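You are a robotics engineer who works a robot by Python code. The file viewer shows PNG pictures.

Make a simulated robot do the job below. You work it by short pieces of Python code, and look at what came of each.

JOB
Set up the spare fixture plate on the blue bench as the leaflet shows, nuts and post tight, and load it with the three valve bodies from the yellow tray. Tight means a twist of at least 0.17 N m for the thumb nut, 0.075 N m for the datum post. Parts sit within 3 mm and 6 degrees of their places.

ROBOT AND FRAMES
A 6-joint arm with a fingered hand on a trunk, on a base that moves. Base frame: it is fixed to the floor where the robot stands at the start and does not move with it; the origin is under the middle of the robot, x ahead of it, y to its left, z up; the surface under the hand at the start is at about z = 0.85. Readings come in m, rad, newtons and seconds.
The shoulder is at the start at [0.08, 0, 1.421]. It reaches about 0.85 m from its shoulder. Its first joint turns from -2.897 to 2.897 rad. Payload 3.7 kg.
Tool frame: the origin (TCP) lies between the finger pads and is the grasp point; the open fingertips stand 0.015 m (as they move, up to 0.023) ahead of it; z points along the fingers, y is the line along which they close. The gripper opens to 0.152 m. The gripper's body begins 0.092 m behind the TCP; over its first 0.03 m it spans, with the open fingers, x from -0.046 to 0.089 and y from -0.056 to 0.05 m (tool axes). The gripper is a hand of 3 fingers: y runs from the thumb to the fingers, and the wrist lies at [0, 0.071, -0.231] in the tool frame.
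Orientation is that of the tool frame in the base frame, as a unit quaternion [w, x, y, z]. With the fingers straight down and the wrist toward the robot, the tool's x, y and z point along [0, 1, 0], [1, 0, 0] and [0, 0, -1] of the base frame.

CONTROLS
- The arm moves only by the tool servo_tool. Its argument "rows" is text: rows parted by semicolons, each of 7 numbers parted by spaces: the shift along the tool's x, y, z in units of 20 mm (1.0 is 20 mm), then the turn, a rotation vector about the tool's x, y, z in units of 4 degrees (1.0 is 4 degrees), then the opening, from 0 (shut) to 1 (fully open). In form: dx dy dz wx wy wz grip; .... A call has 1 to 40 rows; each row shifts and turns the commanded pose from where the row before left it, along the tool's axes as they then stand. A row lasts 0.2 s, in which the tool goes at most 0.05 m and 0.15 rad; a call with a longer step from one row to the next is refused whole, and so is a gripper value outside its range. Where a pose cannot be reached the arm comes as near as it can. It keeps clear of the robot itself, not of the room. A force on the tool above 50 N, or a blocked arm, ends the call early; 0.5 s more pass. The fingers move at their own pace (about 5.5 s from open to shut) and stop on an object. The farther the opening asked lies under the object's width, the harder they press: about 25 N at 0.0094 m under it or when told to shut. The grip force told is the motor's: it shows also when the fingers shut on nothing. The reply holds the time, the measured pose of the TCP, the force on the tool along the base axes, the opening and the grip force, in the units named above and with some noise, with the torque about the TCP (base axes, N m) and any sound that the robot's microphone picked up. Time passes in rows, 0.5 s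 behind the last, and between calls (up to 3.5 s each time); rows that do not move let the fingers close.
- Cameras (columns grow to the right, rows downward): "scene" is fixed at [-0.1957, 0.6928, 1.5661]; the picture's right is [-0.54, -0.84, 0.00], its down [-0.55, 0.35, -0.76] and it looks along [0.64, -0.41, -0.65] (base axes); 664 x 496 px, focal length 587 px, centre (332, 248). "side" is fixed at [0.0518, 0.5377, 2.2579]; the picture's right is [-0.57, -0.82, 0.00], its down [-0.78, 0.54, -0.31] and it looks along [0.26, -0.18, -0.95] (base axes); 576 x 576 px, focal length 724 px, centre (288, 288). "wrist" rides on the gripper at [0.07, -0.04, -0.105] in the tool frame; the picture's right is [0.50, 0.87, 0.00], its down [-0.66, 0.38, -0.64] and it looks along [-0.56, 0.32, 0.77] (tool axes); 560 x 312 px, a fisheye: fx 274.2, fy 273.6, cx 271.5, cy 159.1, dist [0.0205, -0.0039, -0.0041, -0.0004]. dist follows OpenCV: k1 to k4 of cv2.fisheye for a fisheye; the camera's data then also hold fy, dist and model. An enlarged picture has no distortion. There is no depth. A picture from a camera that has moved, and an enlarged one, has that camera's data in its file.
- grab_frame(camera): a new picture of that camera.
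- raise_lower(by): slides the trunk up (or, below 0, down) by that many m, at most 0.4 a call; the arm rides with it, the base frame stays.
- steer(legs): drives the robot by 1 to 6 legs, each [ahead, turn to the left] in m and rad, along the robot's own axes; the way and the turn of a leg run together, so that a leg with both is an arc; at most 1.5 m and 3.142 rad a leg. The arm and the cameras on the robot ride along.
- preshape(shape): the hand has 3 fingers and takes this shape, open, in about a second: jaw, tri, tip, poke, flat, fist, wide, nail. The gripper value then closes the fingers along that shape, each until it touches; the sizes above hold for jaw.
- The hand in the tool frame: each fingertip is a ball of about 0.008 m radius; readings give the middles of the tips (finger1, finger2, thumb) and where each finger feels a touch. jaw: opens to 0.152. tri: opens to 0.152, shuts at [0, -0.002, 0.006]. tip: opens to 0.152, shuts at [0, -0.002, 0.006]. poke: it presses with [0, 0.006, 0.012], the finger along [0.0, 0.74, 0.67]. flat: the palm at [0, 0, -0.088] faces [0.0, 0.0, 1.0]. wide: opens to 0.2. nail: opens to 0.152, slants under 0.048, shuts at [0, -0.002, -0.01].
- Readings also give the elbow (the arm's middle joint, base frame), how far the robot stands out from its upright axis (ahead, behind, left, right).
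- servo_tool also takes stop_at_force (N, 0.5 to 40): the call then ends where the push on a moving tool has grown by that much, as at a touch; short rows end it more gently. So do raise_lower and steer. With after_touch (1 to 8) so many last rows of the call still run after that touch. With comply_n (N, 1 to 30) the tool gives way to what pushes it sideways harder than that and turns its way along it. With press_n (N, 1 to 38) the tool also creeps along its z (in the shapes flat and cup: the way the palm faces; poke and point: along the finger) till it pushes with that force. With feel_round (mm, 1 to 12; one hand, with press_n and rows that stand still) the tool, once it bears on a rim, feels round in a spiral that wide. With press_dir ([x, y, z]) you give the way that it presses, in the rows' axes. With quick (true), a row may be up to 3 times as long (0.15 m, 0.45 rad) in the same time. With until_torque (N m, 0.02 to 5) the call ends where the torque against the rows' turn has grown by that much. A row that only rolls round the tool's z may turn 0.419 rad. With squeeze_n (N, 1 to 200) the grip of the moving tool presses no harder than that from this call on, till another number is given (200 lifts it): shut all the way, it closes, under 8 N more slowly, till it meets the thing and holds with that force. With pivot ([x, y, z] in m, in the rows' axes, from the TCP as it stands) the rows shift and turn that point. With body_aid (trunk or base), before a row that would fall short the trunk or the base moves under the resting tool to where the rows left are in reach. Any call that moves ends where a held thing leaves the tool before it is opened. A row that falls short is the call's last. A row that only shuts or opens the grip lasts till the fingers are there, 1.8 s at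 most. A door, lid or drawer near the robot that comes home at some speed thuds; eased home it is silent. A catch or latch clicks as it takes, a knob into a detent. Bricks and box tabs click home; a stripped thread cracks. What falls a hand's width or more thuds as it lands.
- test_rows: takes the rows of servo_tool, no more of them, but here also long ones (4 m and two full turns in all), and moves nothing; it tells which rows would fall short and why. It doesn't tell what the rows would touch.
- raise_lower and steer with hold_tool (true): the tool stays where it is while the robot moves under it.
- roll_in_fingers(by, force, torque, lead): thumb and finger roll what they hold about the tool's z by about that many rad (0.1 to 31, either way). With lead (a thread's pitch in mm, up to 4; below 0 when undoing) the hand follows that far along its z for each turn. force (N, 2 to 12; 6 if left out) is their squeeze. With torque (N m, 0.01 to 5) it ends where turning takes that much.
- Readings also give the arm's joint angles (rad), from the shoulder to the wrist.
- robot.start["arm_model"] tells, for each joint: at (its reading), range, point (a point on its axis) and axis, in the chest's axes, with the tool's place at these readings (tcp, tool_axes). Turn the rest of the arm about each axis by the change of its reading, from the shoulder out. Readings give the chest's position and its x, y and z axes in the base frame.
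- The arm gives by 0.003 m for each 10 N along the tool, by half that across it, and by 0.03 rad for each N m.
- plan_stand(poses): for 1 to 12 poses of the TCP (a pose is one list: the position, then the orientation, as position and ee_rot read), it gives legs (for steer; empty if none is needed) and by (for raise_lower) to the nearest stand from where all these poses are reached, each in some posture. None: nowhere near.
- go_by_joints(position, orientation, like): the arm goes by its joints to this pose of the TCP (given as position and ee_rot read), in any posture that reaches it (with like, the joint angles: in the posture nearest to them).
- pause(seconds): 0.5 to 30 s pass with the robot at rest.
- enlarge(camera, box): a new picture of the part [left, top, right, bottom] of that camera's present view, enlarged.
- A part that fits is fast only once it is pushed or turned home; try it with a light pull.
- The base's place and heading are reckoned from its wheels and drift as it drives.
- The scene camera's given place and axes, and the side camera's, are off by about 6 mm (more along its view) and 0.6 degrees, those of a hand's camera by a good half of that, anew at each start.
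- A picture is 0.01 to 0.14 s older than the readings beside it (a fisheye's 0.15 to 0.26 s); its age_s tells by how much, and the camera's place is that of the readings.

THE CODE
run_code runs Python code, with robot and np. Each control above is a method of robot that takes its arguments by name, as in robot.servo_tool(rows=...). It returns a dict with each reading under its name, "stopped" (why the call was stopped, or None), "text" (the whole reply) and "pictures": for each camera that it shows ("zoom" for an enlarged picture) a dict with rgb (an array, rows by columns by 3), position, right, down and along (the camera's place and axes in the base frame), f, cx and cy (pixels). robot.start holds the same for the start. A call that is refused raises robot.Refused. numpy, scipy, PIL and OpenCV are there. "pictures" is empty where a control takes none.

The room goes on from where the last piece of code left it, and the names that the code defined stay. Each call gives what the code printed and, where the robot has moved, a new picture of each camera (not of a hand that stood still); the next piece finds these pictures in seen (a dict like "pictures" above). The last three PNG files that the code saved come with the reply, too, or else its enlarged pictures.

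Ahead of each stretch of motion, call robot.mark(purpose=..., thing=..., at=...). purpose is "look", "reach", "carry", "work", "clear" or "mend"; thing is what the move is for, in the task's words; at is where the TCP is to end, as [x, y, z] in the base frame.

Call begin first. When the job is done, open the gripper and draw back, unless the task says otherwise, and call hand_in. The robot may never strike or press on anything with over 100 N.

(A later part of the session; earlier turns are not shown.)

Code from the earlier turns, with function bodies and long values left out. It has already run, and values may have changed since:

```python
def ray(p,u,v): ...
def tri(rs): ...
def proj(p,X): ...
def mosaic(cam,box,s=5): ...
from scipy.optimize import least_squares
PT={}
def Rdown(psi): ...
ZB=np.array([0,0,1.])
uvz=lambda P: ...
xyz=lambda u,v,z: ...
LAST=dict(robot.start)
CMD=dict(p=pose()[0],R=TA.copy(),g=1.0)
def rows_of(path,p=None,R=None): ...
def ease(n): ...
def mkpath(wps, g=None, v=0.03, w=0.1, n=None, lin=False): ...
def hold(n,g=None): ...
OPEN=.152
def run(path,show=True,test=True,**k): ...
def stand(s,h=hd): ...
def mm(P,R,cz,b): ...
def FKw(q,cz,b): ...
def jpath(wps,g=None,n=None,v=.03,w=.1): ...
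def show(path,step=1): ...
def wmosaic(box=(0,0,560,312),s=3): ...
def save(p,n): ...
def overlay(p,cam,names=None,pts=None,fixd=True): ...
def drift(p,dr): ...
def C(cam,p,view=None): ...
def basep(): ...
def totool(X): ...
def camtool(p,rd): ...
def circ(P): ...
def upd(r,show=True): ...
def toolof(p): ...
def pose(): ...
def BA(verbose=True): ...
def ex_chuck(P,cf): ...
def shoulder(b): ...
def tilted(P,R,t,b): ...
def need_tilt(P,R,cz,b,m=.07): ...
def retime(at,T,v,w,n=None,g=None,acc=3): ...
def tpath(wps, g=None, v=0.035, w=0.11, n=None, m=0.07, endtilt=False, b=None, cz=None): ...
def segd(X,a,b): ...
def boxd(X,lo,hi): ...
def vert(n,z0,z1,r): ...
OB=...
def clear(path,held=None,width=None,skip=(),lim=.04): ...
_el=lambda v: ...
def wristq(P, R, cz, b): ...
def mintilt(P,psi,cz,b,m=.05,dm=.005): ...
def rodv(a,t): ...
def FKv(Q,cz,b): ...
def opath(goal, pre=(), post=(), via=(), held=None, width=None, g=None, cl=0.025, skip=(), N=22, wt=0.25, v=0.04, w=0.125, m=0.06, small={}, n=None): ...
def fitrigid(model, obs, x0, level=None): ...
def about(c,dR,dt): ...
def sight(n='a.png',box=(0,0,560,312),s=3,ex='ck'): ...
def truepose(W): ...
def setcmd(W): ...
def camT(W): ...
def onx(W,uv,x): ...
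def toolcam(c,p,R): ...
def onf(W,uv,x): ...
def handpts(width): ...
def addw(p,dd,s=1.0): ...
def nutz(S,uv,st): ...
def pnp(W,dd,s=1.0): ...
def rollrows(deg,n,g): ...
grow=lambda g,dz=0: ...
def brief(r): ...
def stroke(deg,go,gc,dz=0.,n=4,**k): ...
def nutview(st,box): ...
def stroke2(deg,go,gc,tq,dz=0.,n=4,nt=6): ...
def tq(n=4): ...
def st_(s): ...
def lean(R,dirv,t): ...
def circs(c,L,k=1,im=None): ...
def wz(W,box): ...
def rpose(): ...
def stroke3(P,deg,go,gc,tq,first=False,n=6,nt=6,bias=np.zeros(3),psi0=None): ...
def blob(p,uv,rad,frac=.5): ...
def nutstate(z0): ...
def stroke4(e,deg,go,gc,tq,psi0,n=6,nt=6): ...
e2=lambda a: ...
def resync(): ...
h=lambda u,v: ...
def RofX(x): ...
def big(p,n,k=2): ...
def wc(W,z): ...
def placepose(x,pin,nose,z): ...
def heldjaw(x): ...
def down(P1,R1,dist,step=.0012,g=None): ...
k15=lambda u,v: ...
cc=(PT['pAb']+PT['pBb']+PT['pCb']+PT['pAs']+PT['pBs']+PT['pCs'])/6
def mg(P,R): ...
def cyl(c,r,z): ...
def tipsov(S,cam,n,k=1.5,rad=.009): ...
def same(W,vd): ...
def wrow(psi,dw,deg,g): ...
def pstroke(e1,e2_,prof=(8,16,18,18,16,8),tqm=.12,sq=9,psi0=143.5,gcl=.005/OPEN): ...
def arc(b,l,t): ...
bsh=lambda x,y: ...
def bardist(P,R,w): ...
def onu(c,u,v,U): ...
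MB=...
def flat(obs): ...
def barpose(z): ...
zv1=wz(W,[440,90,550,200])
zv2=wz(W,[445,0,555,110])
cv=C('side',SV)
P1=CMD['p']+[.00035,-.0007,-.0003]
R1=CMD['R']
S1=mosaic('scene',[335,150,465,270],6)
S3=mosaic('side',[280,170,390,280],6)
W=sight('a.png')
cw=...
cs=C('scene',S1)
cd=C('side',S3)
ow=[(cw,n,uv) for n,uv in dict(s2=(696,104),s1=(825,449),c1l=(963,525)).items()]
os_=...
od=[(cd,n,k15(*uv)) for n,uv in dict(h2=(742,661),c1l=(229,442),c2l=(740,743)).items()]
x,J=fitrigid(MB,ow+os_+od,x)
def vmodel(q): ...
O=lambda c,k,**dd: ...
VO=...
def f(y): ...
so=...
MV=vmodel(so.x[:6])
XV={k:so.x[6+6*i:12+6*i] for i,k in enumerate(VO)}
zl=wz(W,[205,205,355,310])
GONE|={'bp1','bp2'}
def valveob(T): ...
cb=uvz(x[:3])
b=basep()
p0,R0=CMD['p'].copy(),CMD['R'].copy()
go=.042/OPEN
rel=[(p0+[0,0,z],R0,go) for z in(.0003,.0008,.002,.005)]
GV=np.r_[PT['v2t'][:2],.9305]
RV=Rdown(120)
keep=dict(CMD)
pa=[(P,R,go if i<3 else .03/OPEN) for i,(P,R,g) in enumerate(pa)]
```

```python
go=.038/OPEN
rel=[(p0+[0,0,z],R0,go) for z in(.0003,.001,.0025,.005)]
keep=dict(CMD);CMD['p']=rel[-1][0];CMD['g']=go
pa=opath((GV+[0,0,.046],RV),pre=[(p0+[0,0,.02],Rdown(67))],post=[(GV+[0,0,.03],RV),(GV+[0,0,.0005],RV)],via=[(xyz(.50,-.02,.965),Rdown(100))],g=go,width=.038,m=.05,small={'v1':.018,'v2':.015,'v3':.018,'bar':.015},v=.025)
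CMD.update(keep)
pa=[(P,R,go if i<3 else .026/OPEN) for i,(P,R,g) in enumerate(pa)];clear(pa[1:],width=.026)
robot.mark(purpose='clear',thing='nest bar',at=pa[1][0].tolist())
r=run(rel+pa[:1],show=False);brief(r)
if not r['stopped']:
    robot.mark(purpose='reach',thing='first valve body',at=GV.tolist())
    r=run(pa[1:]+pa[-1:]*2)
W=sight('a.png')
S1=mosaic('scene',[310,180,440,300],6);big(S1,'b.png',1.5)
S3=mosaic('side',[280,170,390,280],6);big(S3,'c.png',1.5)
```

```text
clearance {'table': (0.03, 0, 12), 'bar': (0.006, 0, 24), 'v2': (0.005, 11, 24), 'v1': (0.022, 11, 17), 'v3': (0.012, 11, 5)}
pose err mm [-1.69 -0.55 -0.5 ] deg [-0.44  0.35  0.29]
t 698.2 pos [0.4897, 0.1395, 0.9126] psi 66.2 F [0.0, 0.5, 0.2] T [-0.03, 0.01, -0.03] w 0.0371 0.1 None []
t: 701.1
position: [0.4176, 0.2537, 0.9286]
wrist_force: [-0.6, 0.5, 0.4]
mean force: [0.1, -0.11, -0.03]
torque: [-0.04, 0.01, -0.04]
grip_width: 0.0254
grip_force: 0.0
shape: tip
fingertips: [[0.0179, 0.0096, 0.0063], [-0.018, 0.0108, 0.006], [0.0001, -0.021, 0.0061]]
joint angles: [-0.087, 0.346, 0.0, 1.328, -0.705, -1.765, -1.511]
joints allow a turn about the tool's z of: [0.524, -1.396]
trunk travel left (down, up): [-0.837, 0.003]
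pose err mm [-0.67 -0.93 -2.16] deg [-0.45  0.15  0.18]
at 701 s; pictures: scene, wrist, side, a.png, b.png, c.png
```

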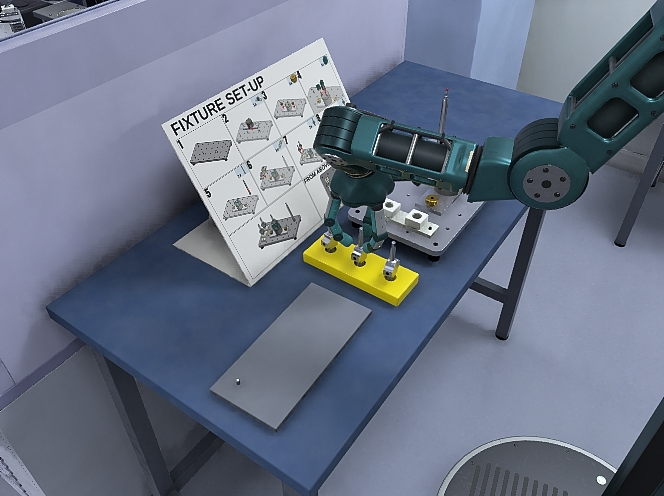

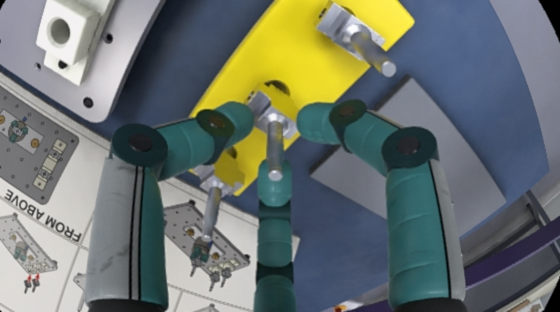

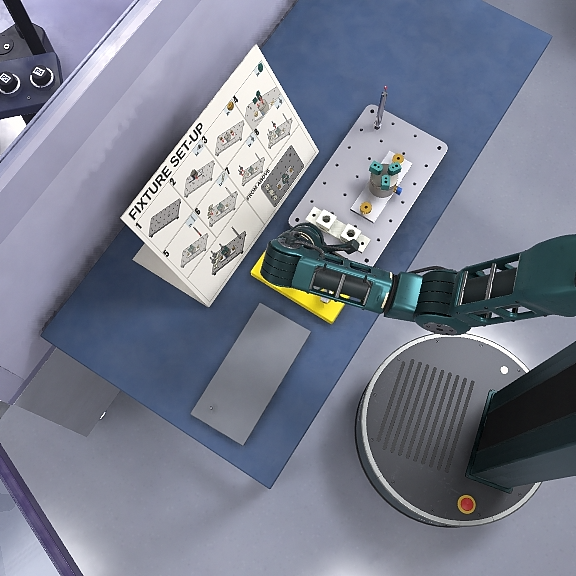

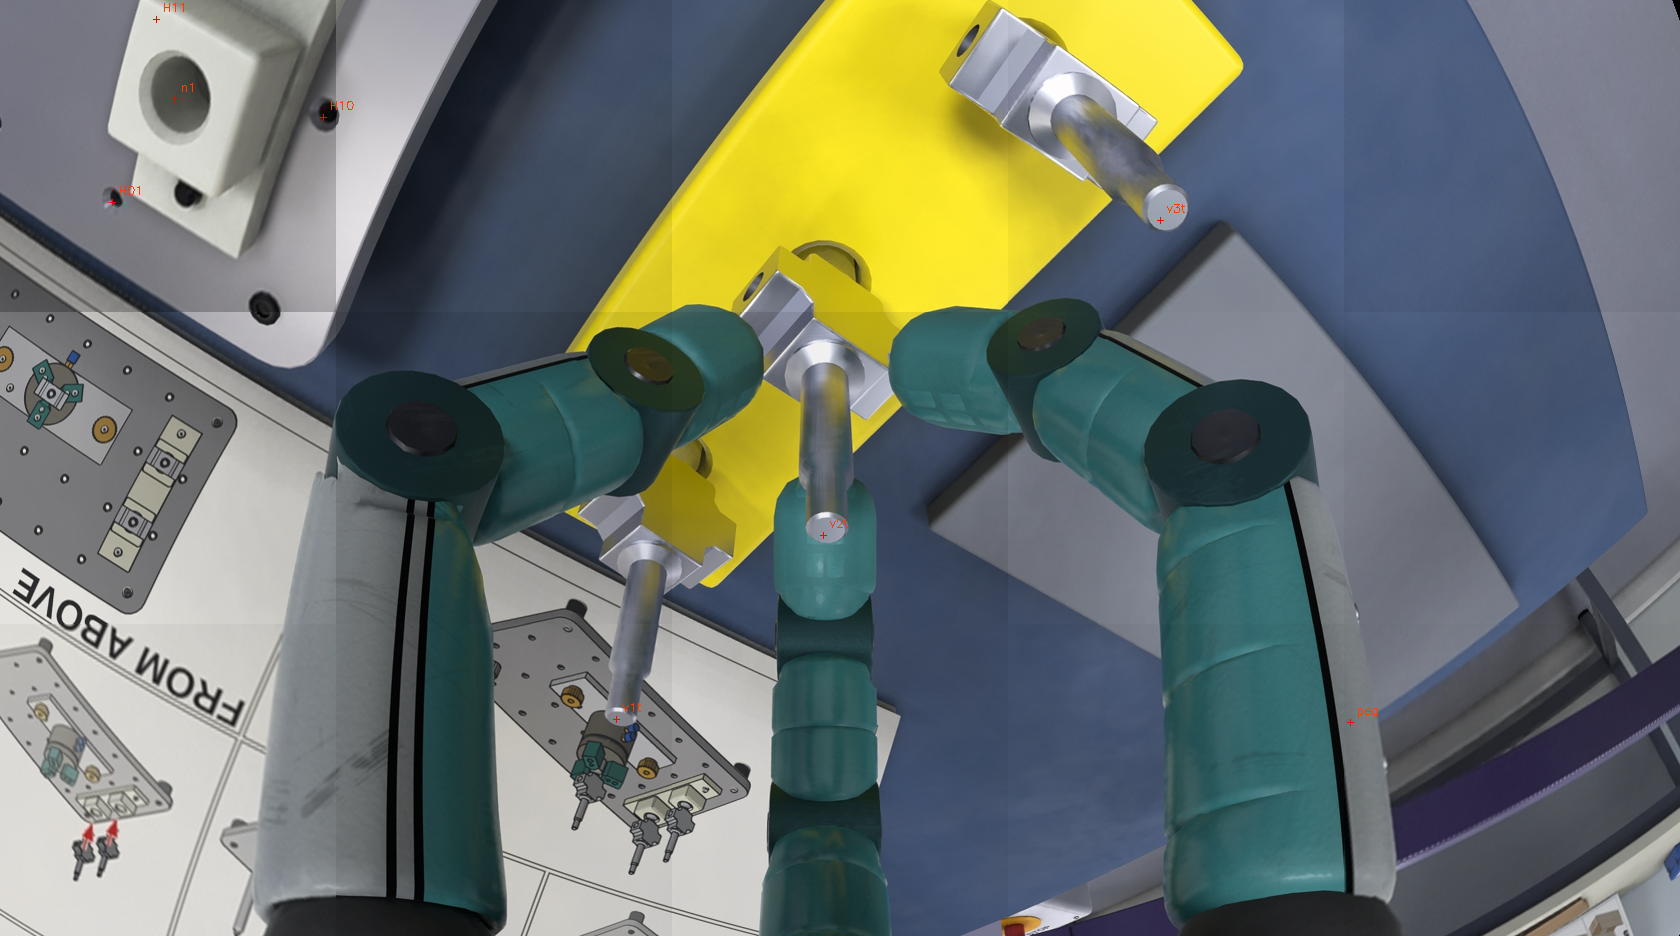

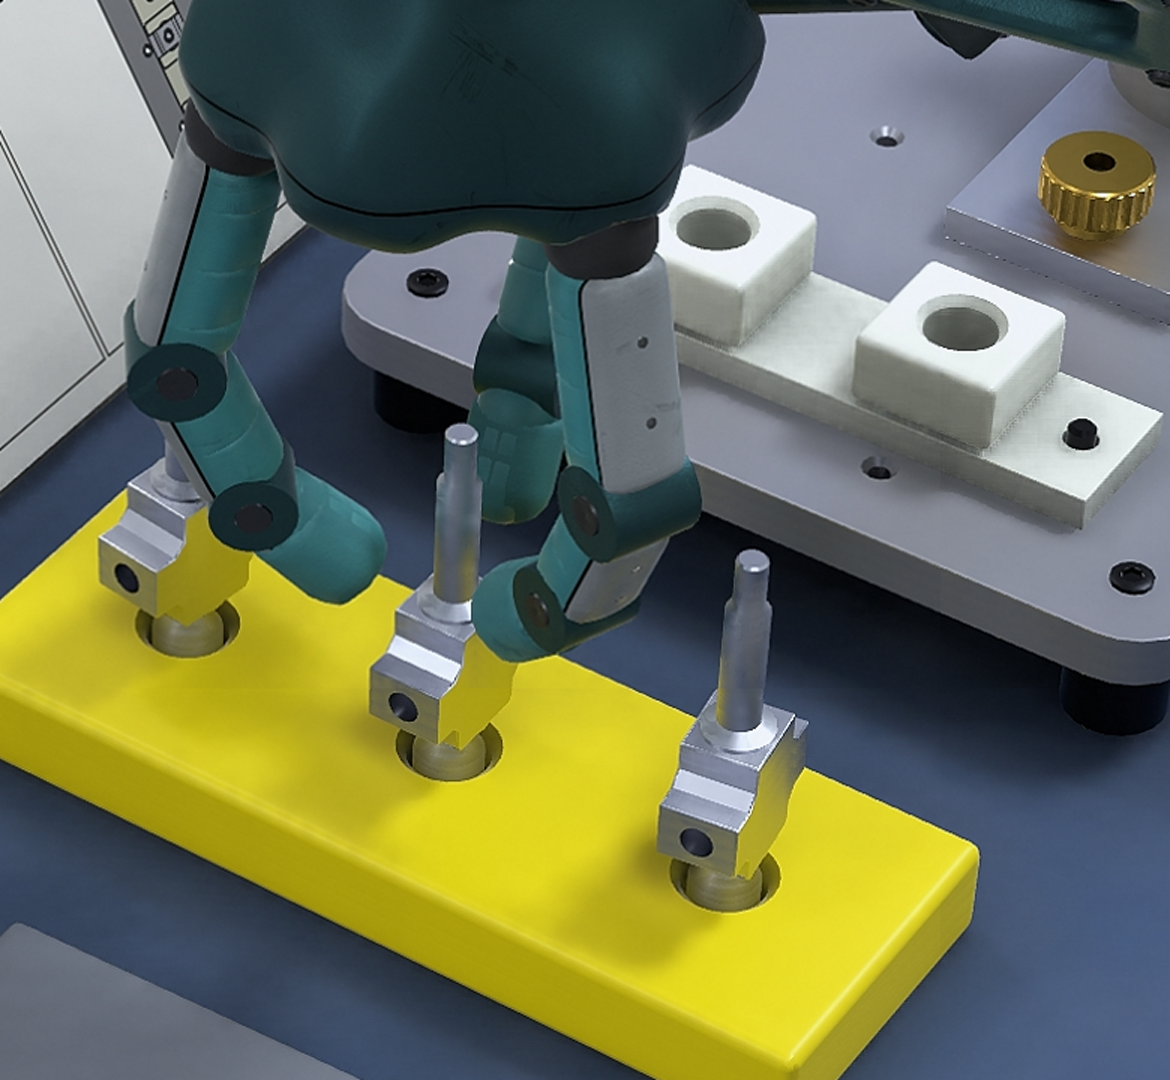

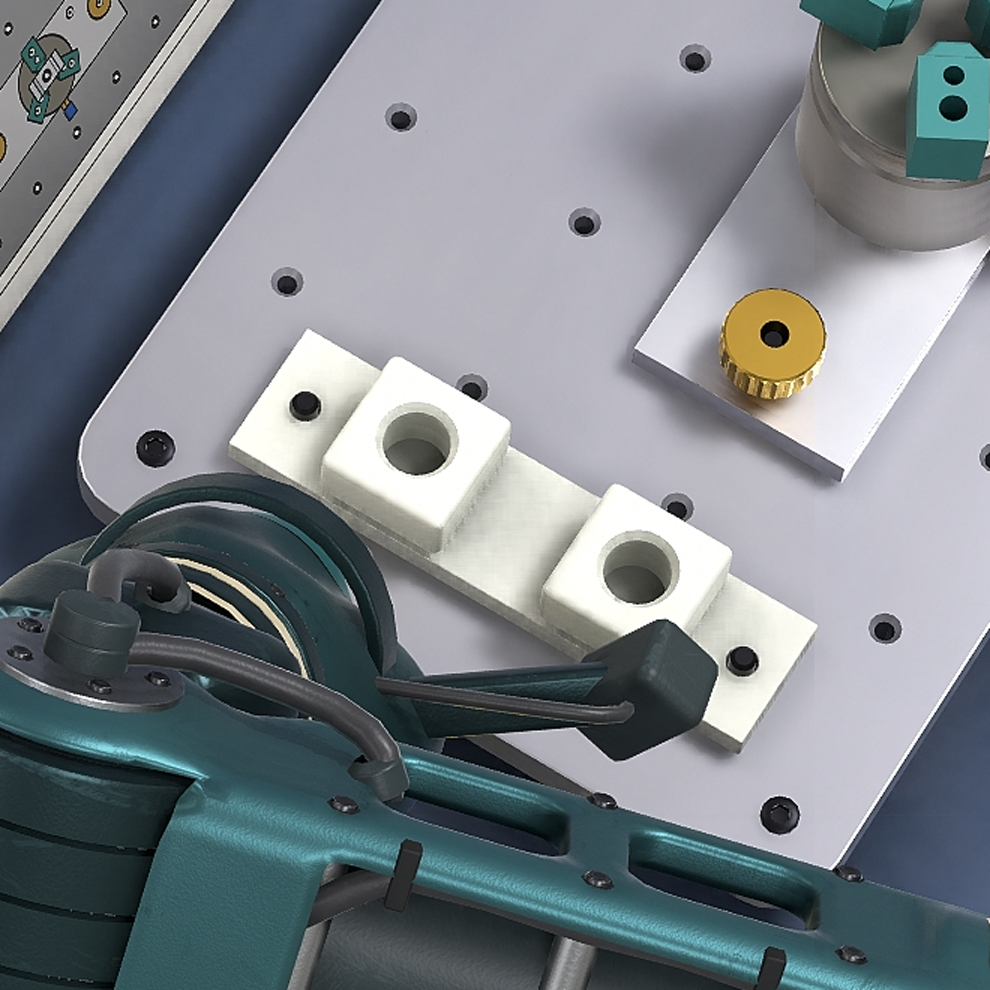

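```python
cw=pnp(W,{'v2t':(826,527),'v3t':(1166,207),'v1t':(621,716),'H10':(324,115),'H01':(113,198)},3)
cs=C('scene',S1);cd=C('side',S3)
for n,rs in[('n1',[ray(cw,174,94),ray(cs,*k15(714,223)),ray(cd,*k15(417,438))]),('n2',[ray(cs,*k15(963,322)),ray(cd,*k15(638,569))])]:
    X,e=tri(rs);print(n,X,e,(X-PT[n])*1000)
off=CMD['R'].T@(np.r_[PT['v2t'][:2],CMD['p'][2]-.006]-CMD['p']);print(off*1000)
Pc=CMD['p']+CMD['R']@np.r_[off[:2],0]
assert np.hypot(*off[:2])<.003
r=run([(Pc,CMD['R'],0.)]*5,squeeze_n=12)
W=sight('a.png',(100,0,460,270),3)
S1=mosaic('scene',[310,180,440,300],6);big(S1,'b.png',1.5)
```

```text
pnp max res 2.1 vd [-0.0003  0.0011  0.0007 -0.0003 -0.0021  0.0031] tool [0.4232 0.2486 0.9291] psi 119.97 z [-0.0028 -0.0075 -1.    ]
n1 [0.4946 0.134  0.9063] [0.0002, 0.0002, 0.0001] [ 0.0443 -0.1408  0.2243]
n2 [0.4401 0.1126 0.9073] [0.0001, 0.0001] [-0.7329  0.2535  0.9009]
[0.3288 0.3122 6.0006]
t: 703.3
position: [0.4179, 0.2535, 0.9284]
wrist_force: [-0.4, 0.5, 0.2]
mean force: [0.11, -0.04, 0.18]
torque: [-0.04, -0.01, -0.01]
grip_width: 0.0044
grip_force: 12.4
shape: tip
fingertips: [[0.0097, 0.0051, 0.0061], [-0.0079, 0.0048, 0.0059], [0.0, -0.0084, 0.0059]]
touch: [[0.0036, 0.0034, 0.006], [-0.0037, 0.0017, 0.0062], [0.0001, -0.0044, 0.0053]]
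joint angles: [-0.087, 0.346, 0.0, 1.326, -0.705, -1.763, -1.511]
joints allow a turn about the tool's z of: [0.524, -1.396]
trunk travel left (down, up): [-0.837, 0.003]
pose err mm [-0.37 -1.18 -0.33] deg [-0.02 -0.01  0.2 ]
at 703 s; pictures: scene, wrist, side, a.png, b.png
```

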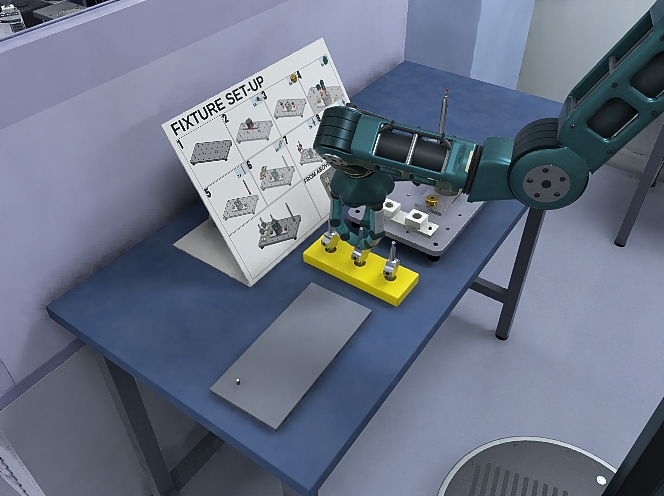

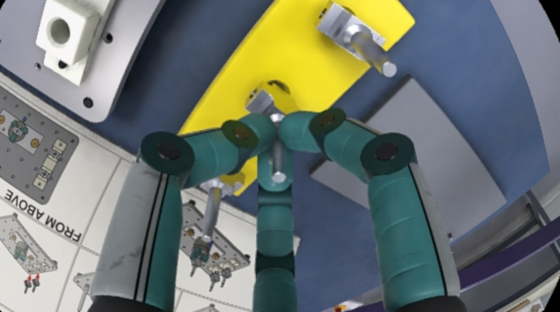

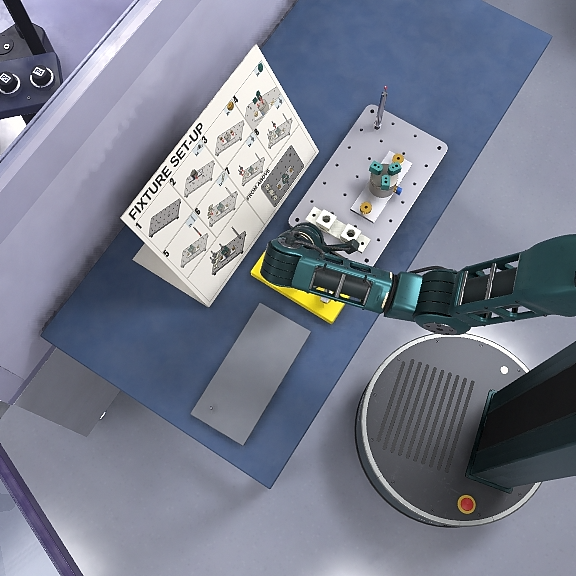

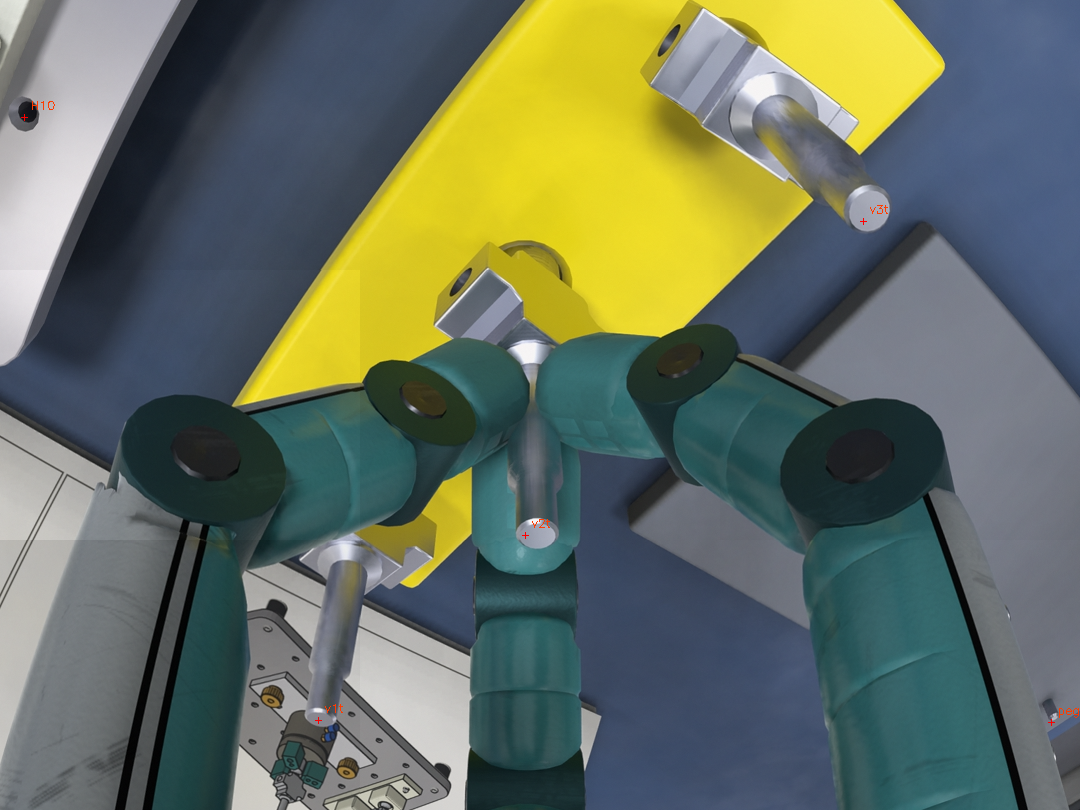

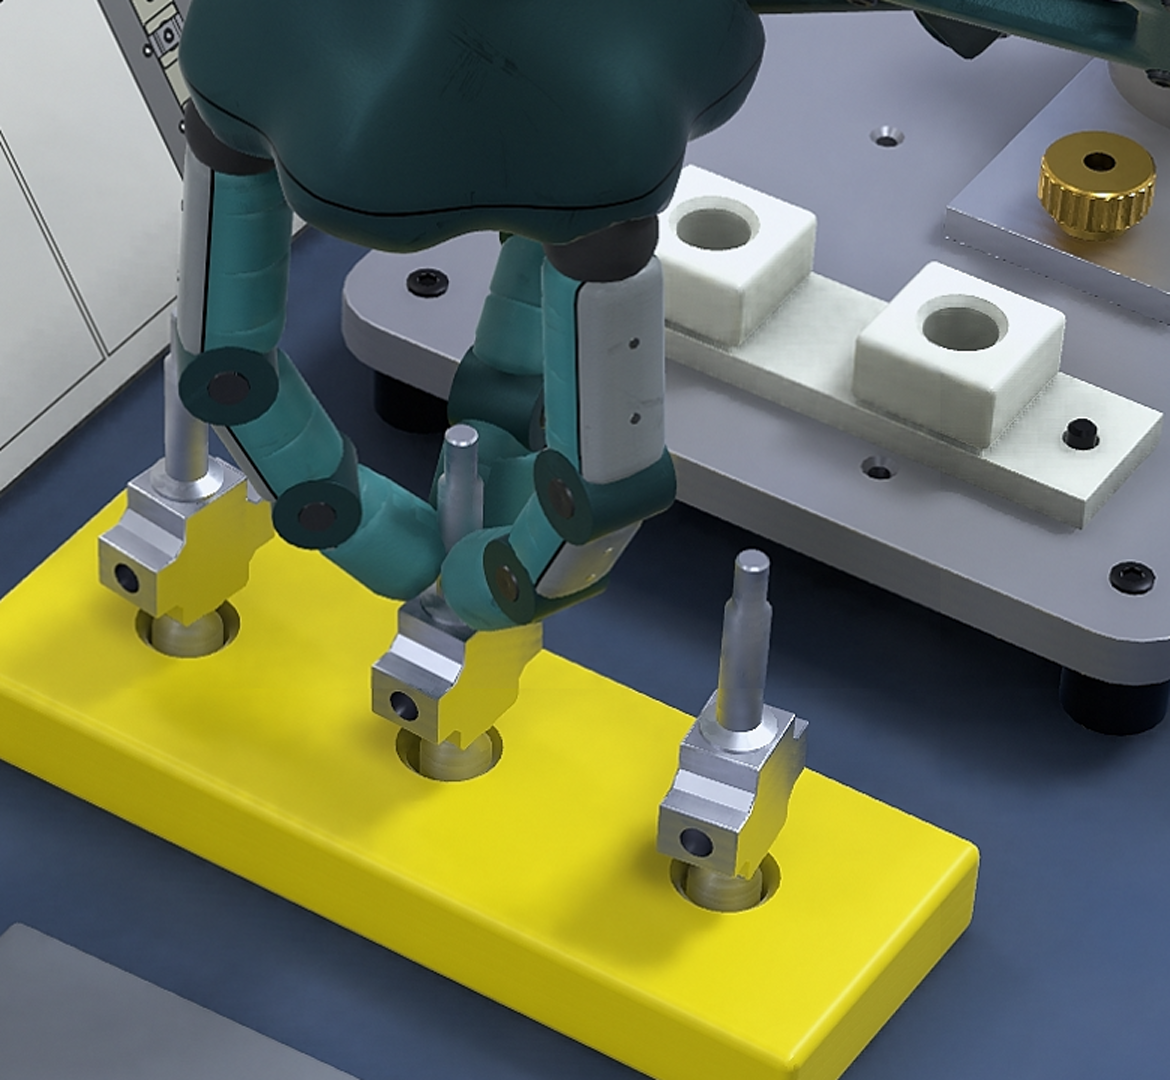

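```python
PT['n2']=np.array([.4407,.1124,.9063]);PT['n1']=np.array([.4946,.1341,.9063])
OB.pop('v2');GONE.add('v2t')
OB['tray']=lambda X:boxd(X,[.385,.03,.8],[.59,.11,.871])
HV=np.array([[0,0,.072,.008],[0,0,.058,.008],[0,0,.034,.019]])
p0,R0=CMD['p'].copy(),CMD['R'].copy()
PH=np.r_[PT['n1'][:2],.989];RH=Rdown(120)
pa=mkpath([(p0+[0,0,.025],R0),(p0+[0,0,.045]+.06*(PH-p0)*[1,1,0],R0),((p0+PH)/2*[1,1,0]+[0,0,.998],RH),(PH+[0,0,.011]+.06*(p0-PH)*[1,1,0],RH),(PH,RH)],v=.018)
show(pa);clear(pa[3:],HV)
robot.mark(purpose='carry',thing='first valve body',at=[*PT['n1'][:2],.965])
r=run(pa+pa[-1:]*2)
W=sight('a.png',(100,0,460,270),3)
S1=mosaic('scene',[335,130,445,240],6);big(S1,'b.png',2)
S3=mosaic('side',[280,170,390,280],6);big(S3,'c.png',1.5)
```

```text
[0.486 0.07  0.933] psi 120 tilt 0 0.23
[0.486 0.07  0.943] psi 120 tilt 0 0.2
[0.486 0.069 0.958] psi 120 tilt 0 0.16
[0.487 0.061 0.975] psi 120 tilt 0 0.13
[0.49  0.045 0.986] psi 120 tilt 0 0.12
[0.494 0.022 0.995] psi 120 tilt 0 0.14
[ 0.498 -0.001  0.998] psi 120 tilt 0 0.16
[ 0.502 -0.024  0.999] psi 120 tilt 0 0.2
[ 0.505 -0.043  1.   ] psi 120 tilt 0 0.23
[ 0.507 -0.056  1.   ] psi 120 tilt 0 0.25
[ 0.508 -0.062  0.993] psi 120 tilt 0 0.28
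[ 0.508 -0.064  0.989] psi 120 tilt 0 0.29
clearance {'table': (0.027, 8, 41), 'v1': (0.038, 0, 43), 'v3': (0.04, 0, 3), 'tray': (0.024, 0, 41), 'bar': (0.003, 8, 41)}
t: 706.2
position: [0.4901, 0.1398, 0.9897]
wrist_force: [-1.4, -0.6, -0.6]
mean force: [0.1, -0.37, -0.92]
torque: [-0.02, 0.03, 0.0]
grip_width: 0.0044
grip_force: 11.7
shape: tip
fingertips: [[0.0097, 0.0051, 0.0061], [-0.0079, 0.0048, 0.0059], [0.0, -0.0084, 0.0059]]
touch: [[0.0046, 0.0028, 0.006], [-0.0032, 0.0027, 0.0059], [-0.0006, -0.0043, 0.0054]]
joint angles: [0.244, 0.363, 0.0, 1.529, -0.693, -1.714, -1.899]
joints allow a turn about the tool's z of: [0.524, -1.047]
trunk travel left (down, up): [-0.837, 0.003]
pose err mm [-0.83 -0.18 -0.69] deg [ 0.07 -0.04  0.18]
at 706 s; pictures: scene, wrist, side, a.png, b.png, c.png
```

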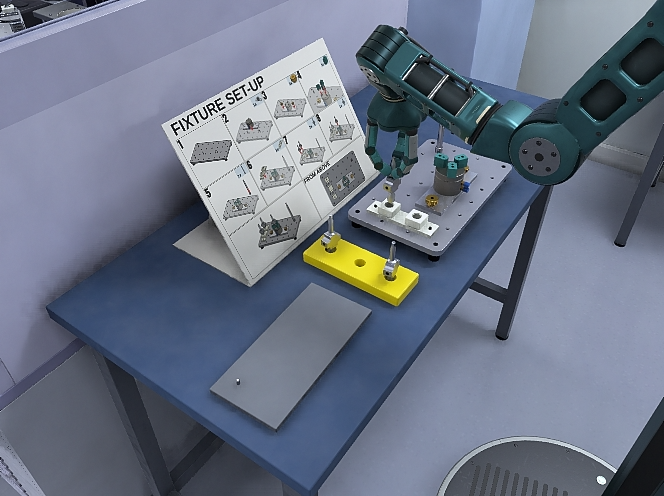

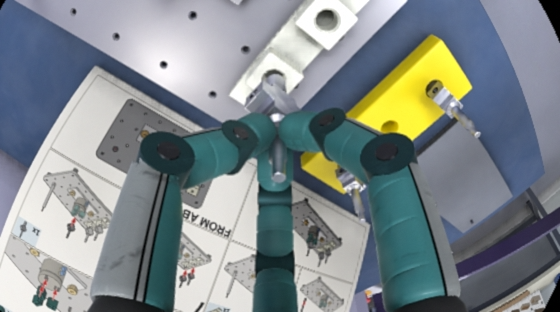

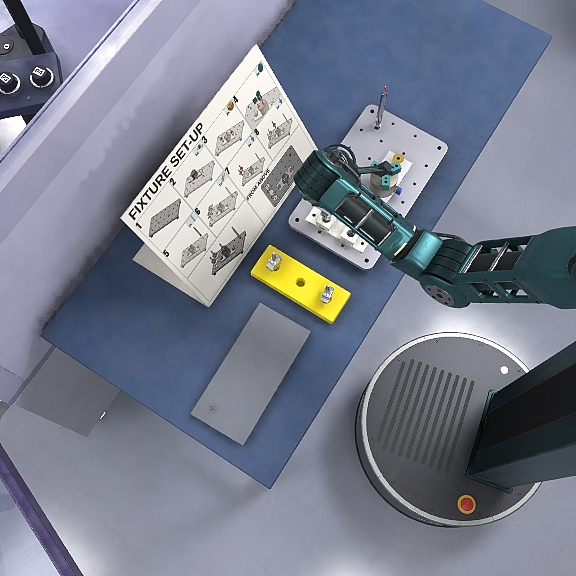

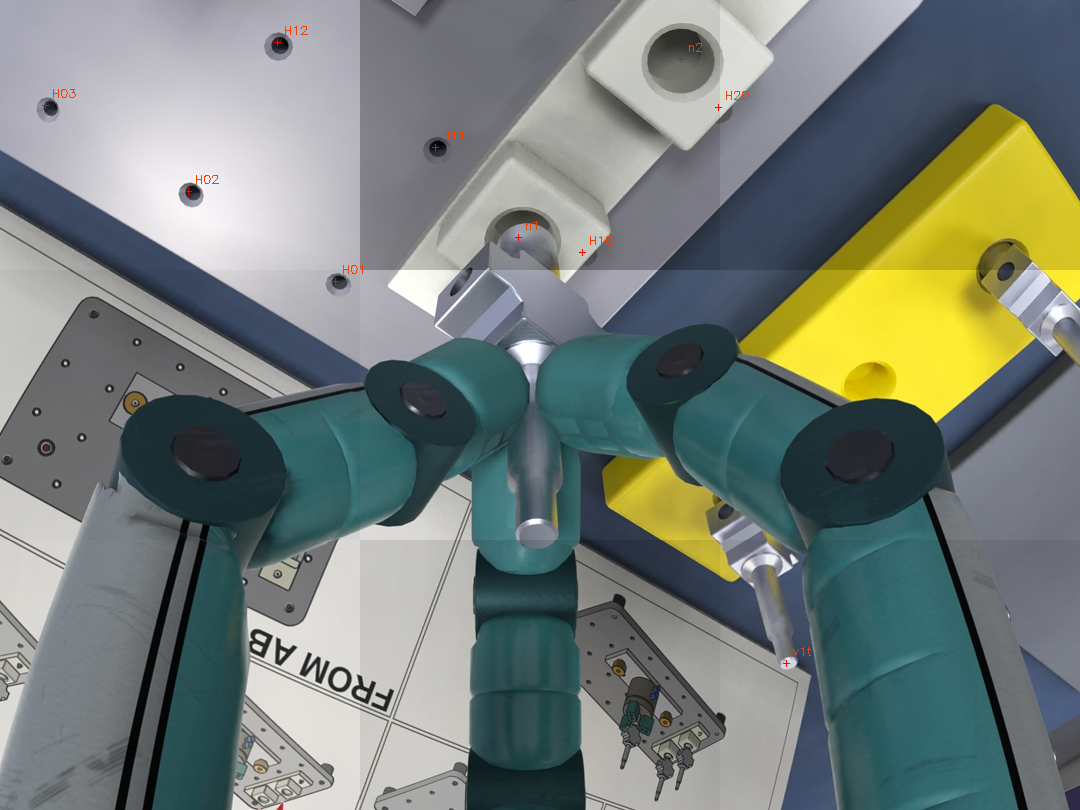

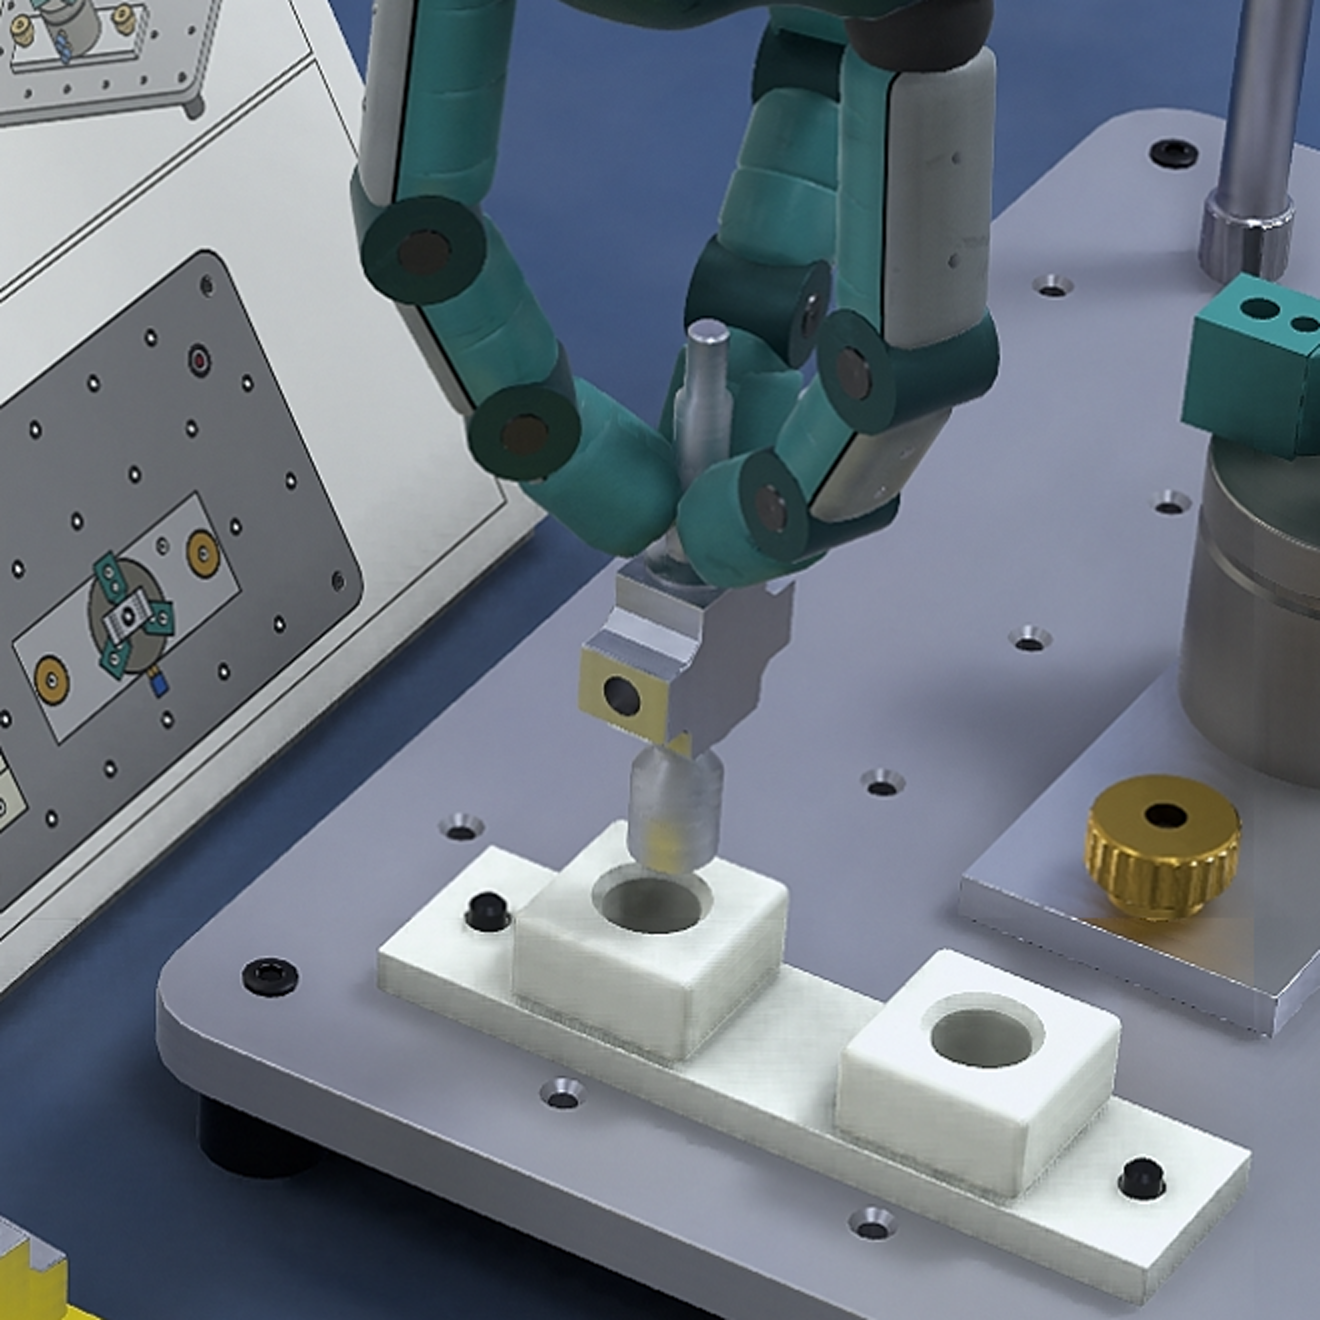

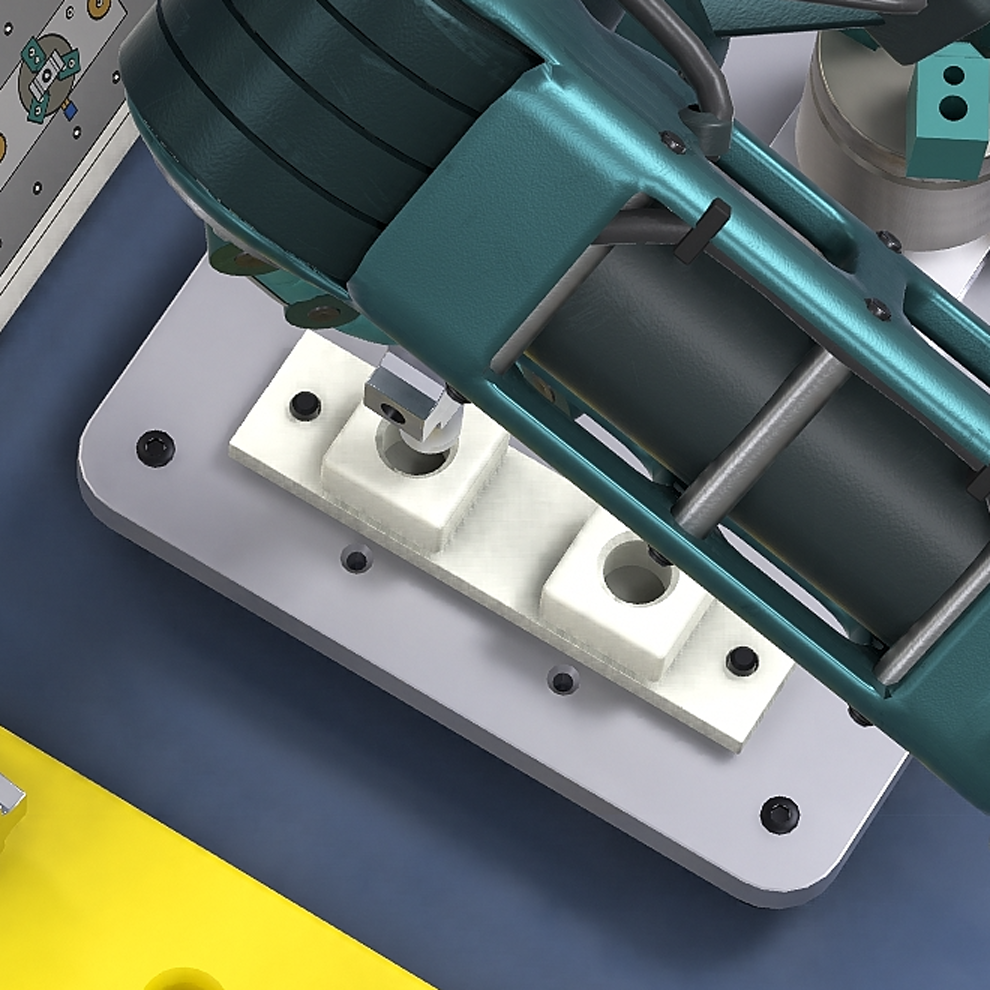

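```python
cw=pnp(W,{'H12':(278,46),'H03':(48,109),'H02':(191,194),'H11':(437,149),'H01':(338,284),'n2':(682,63),'v1t':(788,663)},3)
cs=C('scene',S1);cd=C('side',S3)
obs=O(cw,1,tip=(537,533),om=(460,282),amp=(489,268),amm=(435,324),bmp=(490,241),tmp=(523,318))+O(cs,2,tip=(709,331),op=(621,695),apm=(583,645),app=(670,678),bpm=(579,710),bpp=(665,744),amp=(796,581))+O(cd,1.5,op=(393,413),apm=(364,385),app=(423,419))
x,J=fitrigid(MV,obs,np.r_[CMD['p']+[0,0,.021],0,0,np.radians(112)]);print(x[:3],CMD['R'].T@(x[:3]-CMD['p']))
ax=RofX(x)[:,2];Xb,e=tri([(x[:3],ax),ray(cs,*h(673,849))]);print('len',(x[:3]-Xb)@ax,e,(Xb-PT['n1'])*1000)
MV['bot']=np.array([0,0,-.095]);bot=x[:3]+RofX(x)@MV['bot']
save(circs(cs,[(bot,.006),(bot+ax*.0015,.0068),(PT['n1'],.009),(PT['n1']-[0,0,.0015],.0075)],2),'b.png')
```

```text
pnp max res 1.0 vd [-0.0002 -0.0003 -0.0007  0.0006 -0.0011  0.0014] tool [0.4937 0.1331 0.9886] psi 120.08 z [ 0.0004  0.0008 -1.    ]
fit res [-0.3 -0.3  2.3  0.1 -1.  -0.6 -0.6  0.9 -0.3 -0.3  1.  -0.6 -0.6 -0.5
  1.   0.1 -0.6 -0.1 -0.7  1.7 -0.4 -0.6 -0.4  0.7 -1.3 -1.7  0.4 -0.6
  0.8 -1.8  0.7  0.8] tilt [-0.46  0.06] yaw 109.54
[0.4922 0.1339 1.0105] [ 0.001   0.0015 -0.0219]
len 0.09353085623503415 [0.0001, 0.0001] [-2.5947 -1.0481 10.6918]
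at 706 s; pictures: b.png
```

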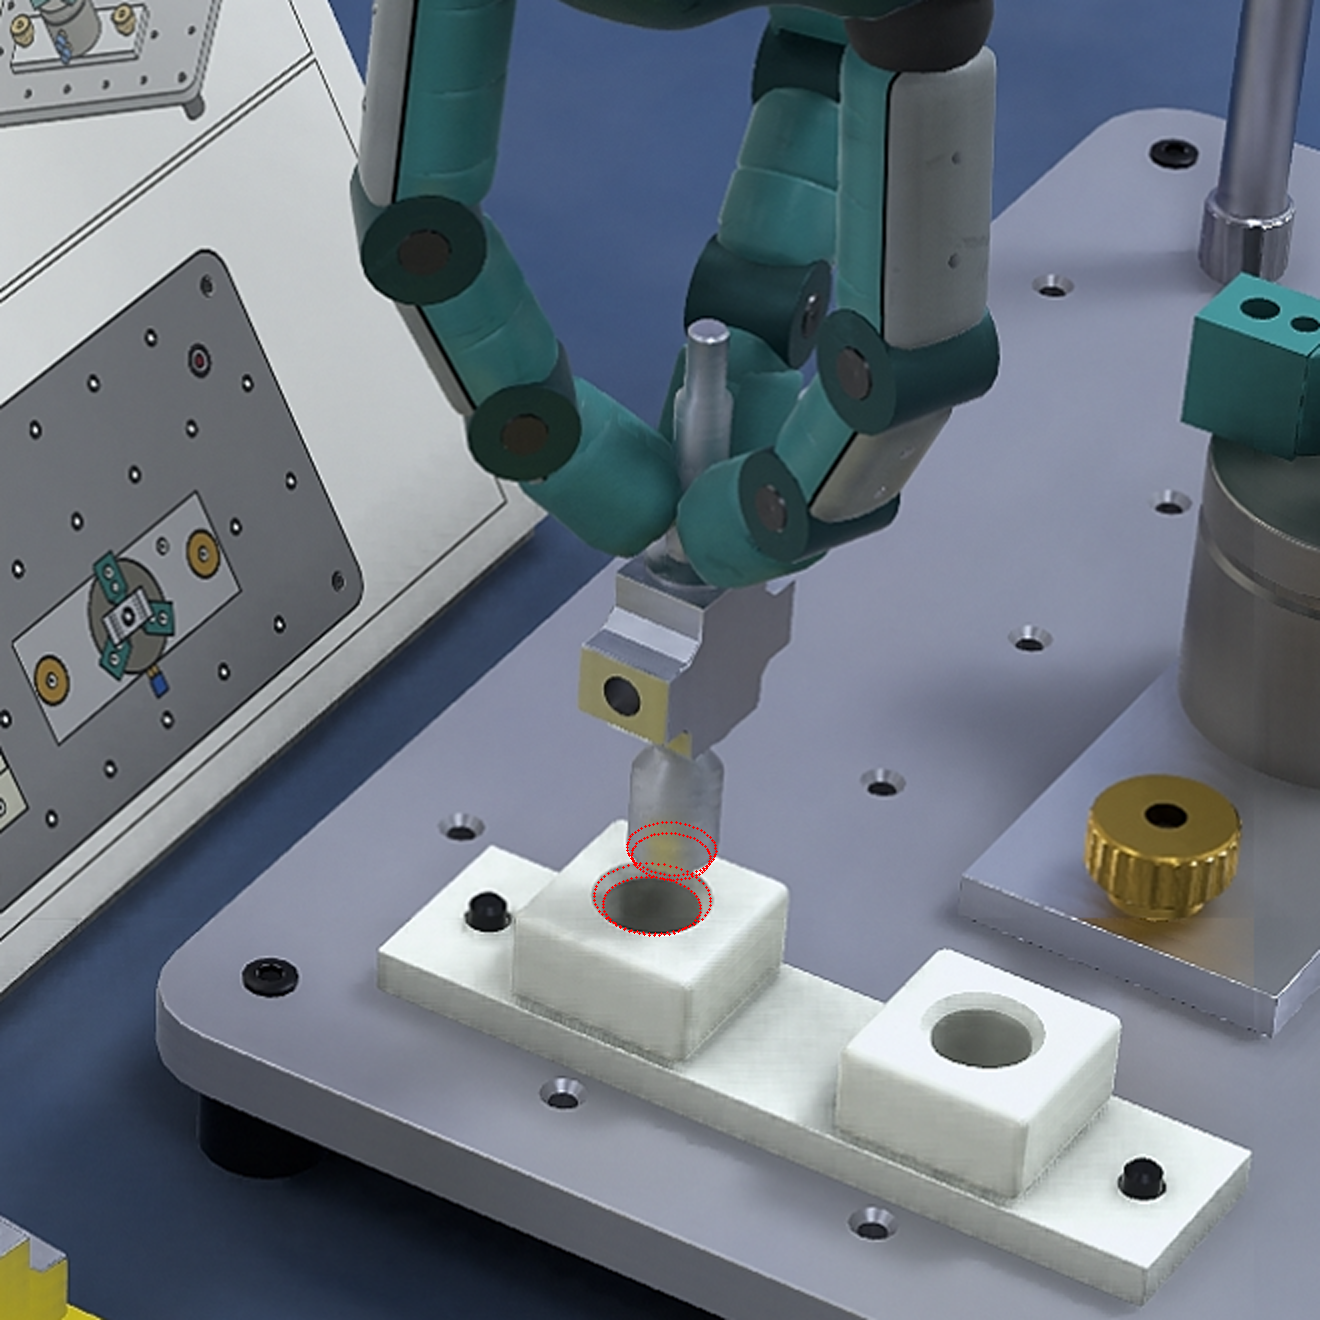

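```python
MV['bot']=np.array([0,0,-.094])
P1,R1=placepose(x,PT['n1'],112.35,.9063+.094+.003)
pa=mkpath([(P1,R1)],n=2)+down(P1,R1,.0225,step=.0016)[1:]
r=run(pa,stop_at_force=3.5);upd(robot.pause(seconds=.5),False);brief(LAST)
W=sight('a.png',(100,0,460,270),3)
S1=mosaic('scene',[335,130,445,240],6);big(S1,'b.png',2)
```

```text
t: 708.2
position: [0.4929, 0.1404, 0.9777]
wrist_force: [0.7, -0.2, -0.1]
torque: [-0.03, 0.0, 0.02]
grip_width: 0.0044
grip_force: 11.9
shape: tip
fingertips: [[0.0097, 0.0051, 0.0061], [-0.0079, 0.0048, 0.0059], [0.0, -0.0084, 0.0059]]
touch: [[0.0049, 0.0039, 0.0062], [-0.0029, 0.0012, 0.0063], [-0.0003, -0.0028, 0.0053]]
joint angles: [0.248, 0.354, 0.0, 1.503, -0.675, -1.653, -1.906]
joints allow a turn about the tool's z of: [0.698, -1.047]
trunk travel left (down, up): [-0.837, 0.003]
stopped in row 7: the force on the tool changed by as much as was asked; the commanded pose now lies on the row's line, as far along as the tool got
pose err mm [-0.51  1.18 18.56] deg [ 0.02 -0.2  -0.15]
STOPPED stopped in row 7: the force on the tool changed by as much as was asked; the commanded pose now lies on the row's line, as far along as the tool got
t 708.7 pos [0.4929, 0.1404, 0.9779] psi 123.0 F [-0.08, 0.21, -0.5] T [-0.06, -0.02, -0.02] w 0.0044 11.4 None []
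at 709 s; pictures: scene, wrist, side, a.png, b.png
```

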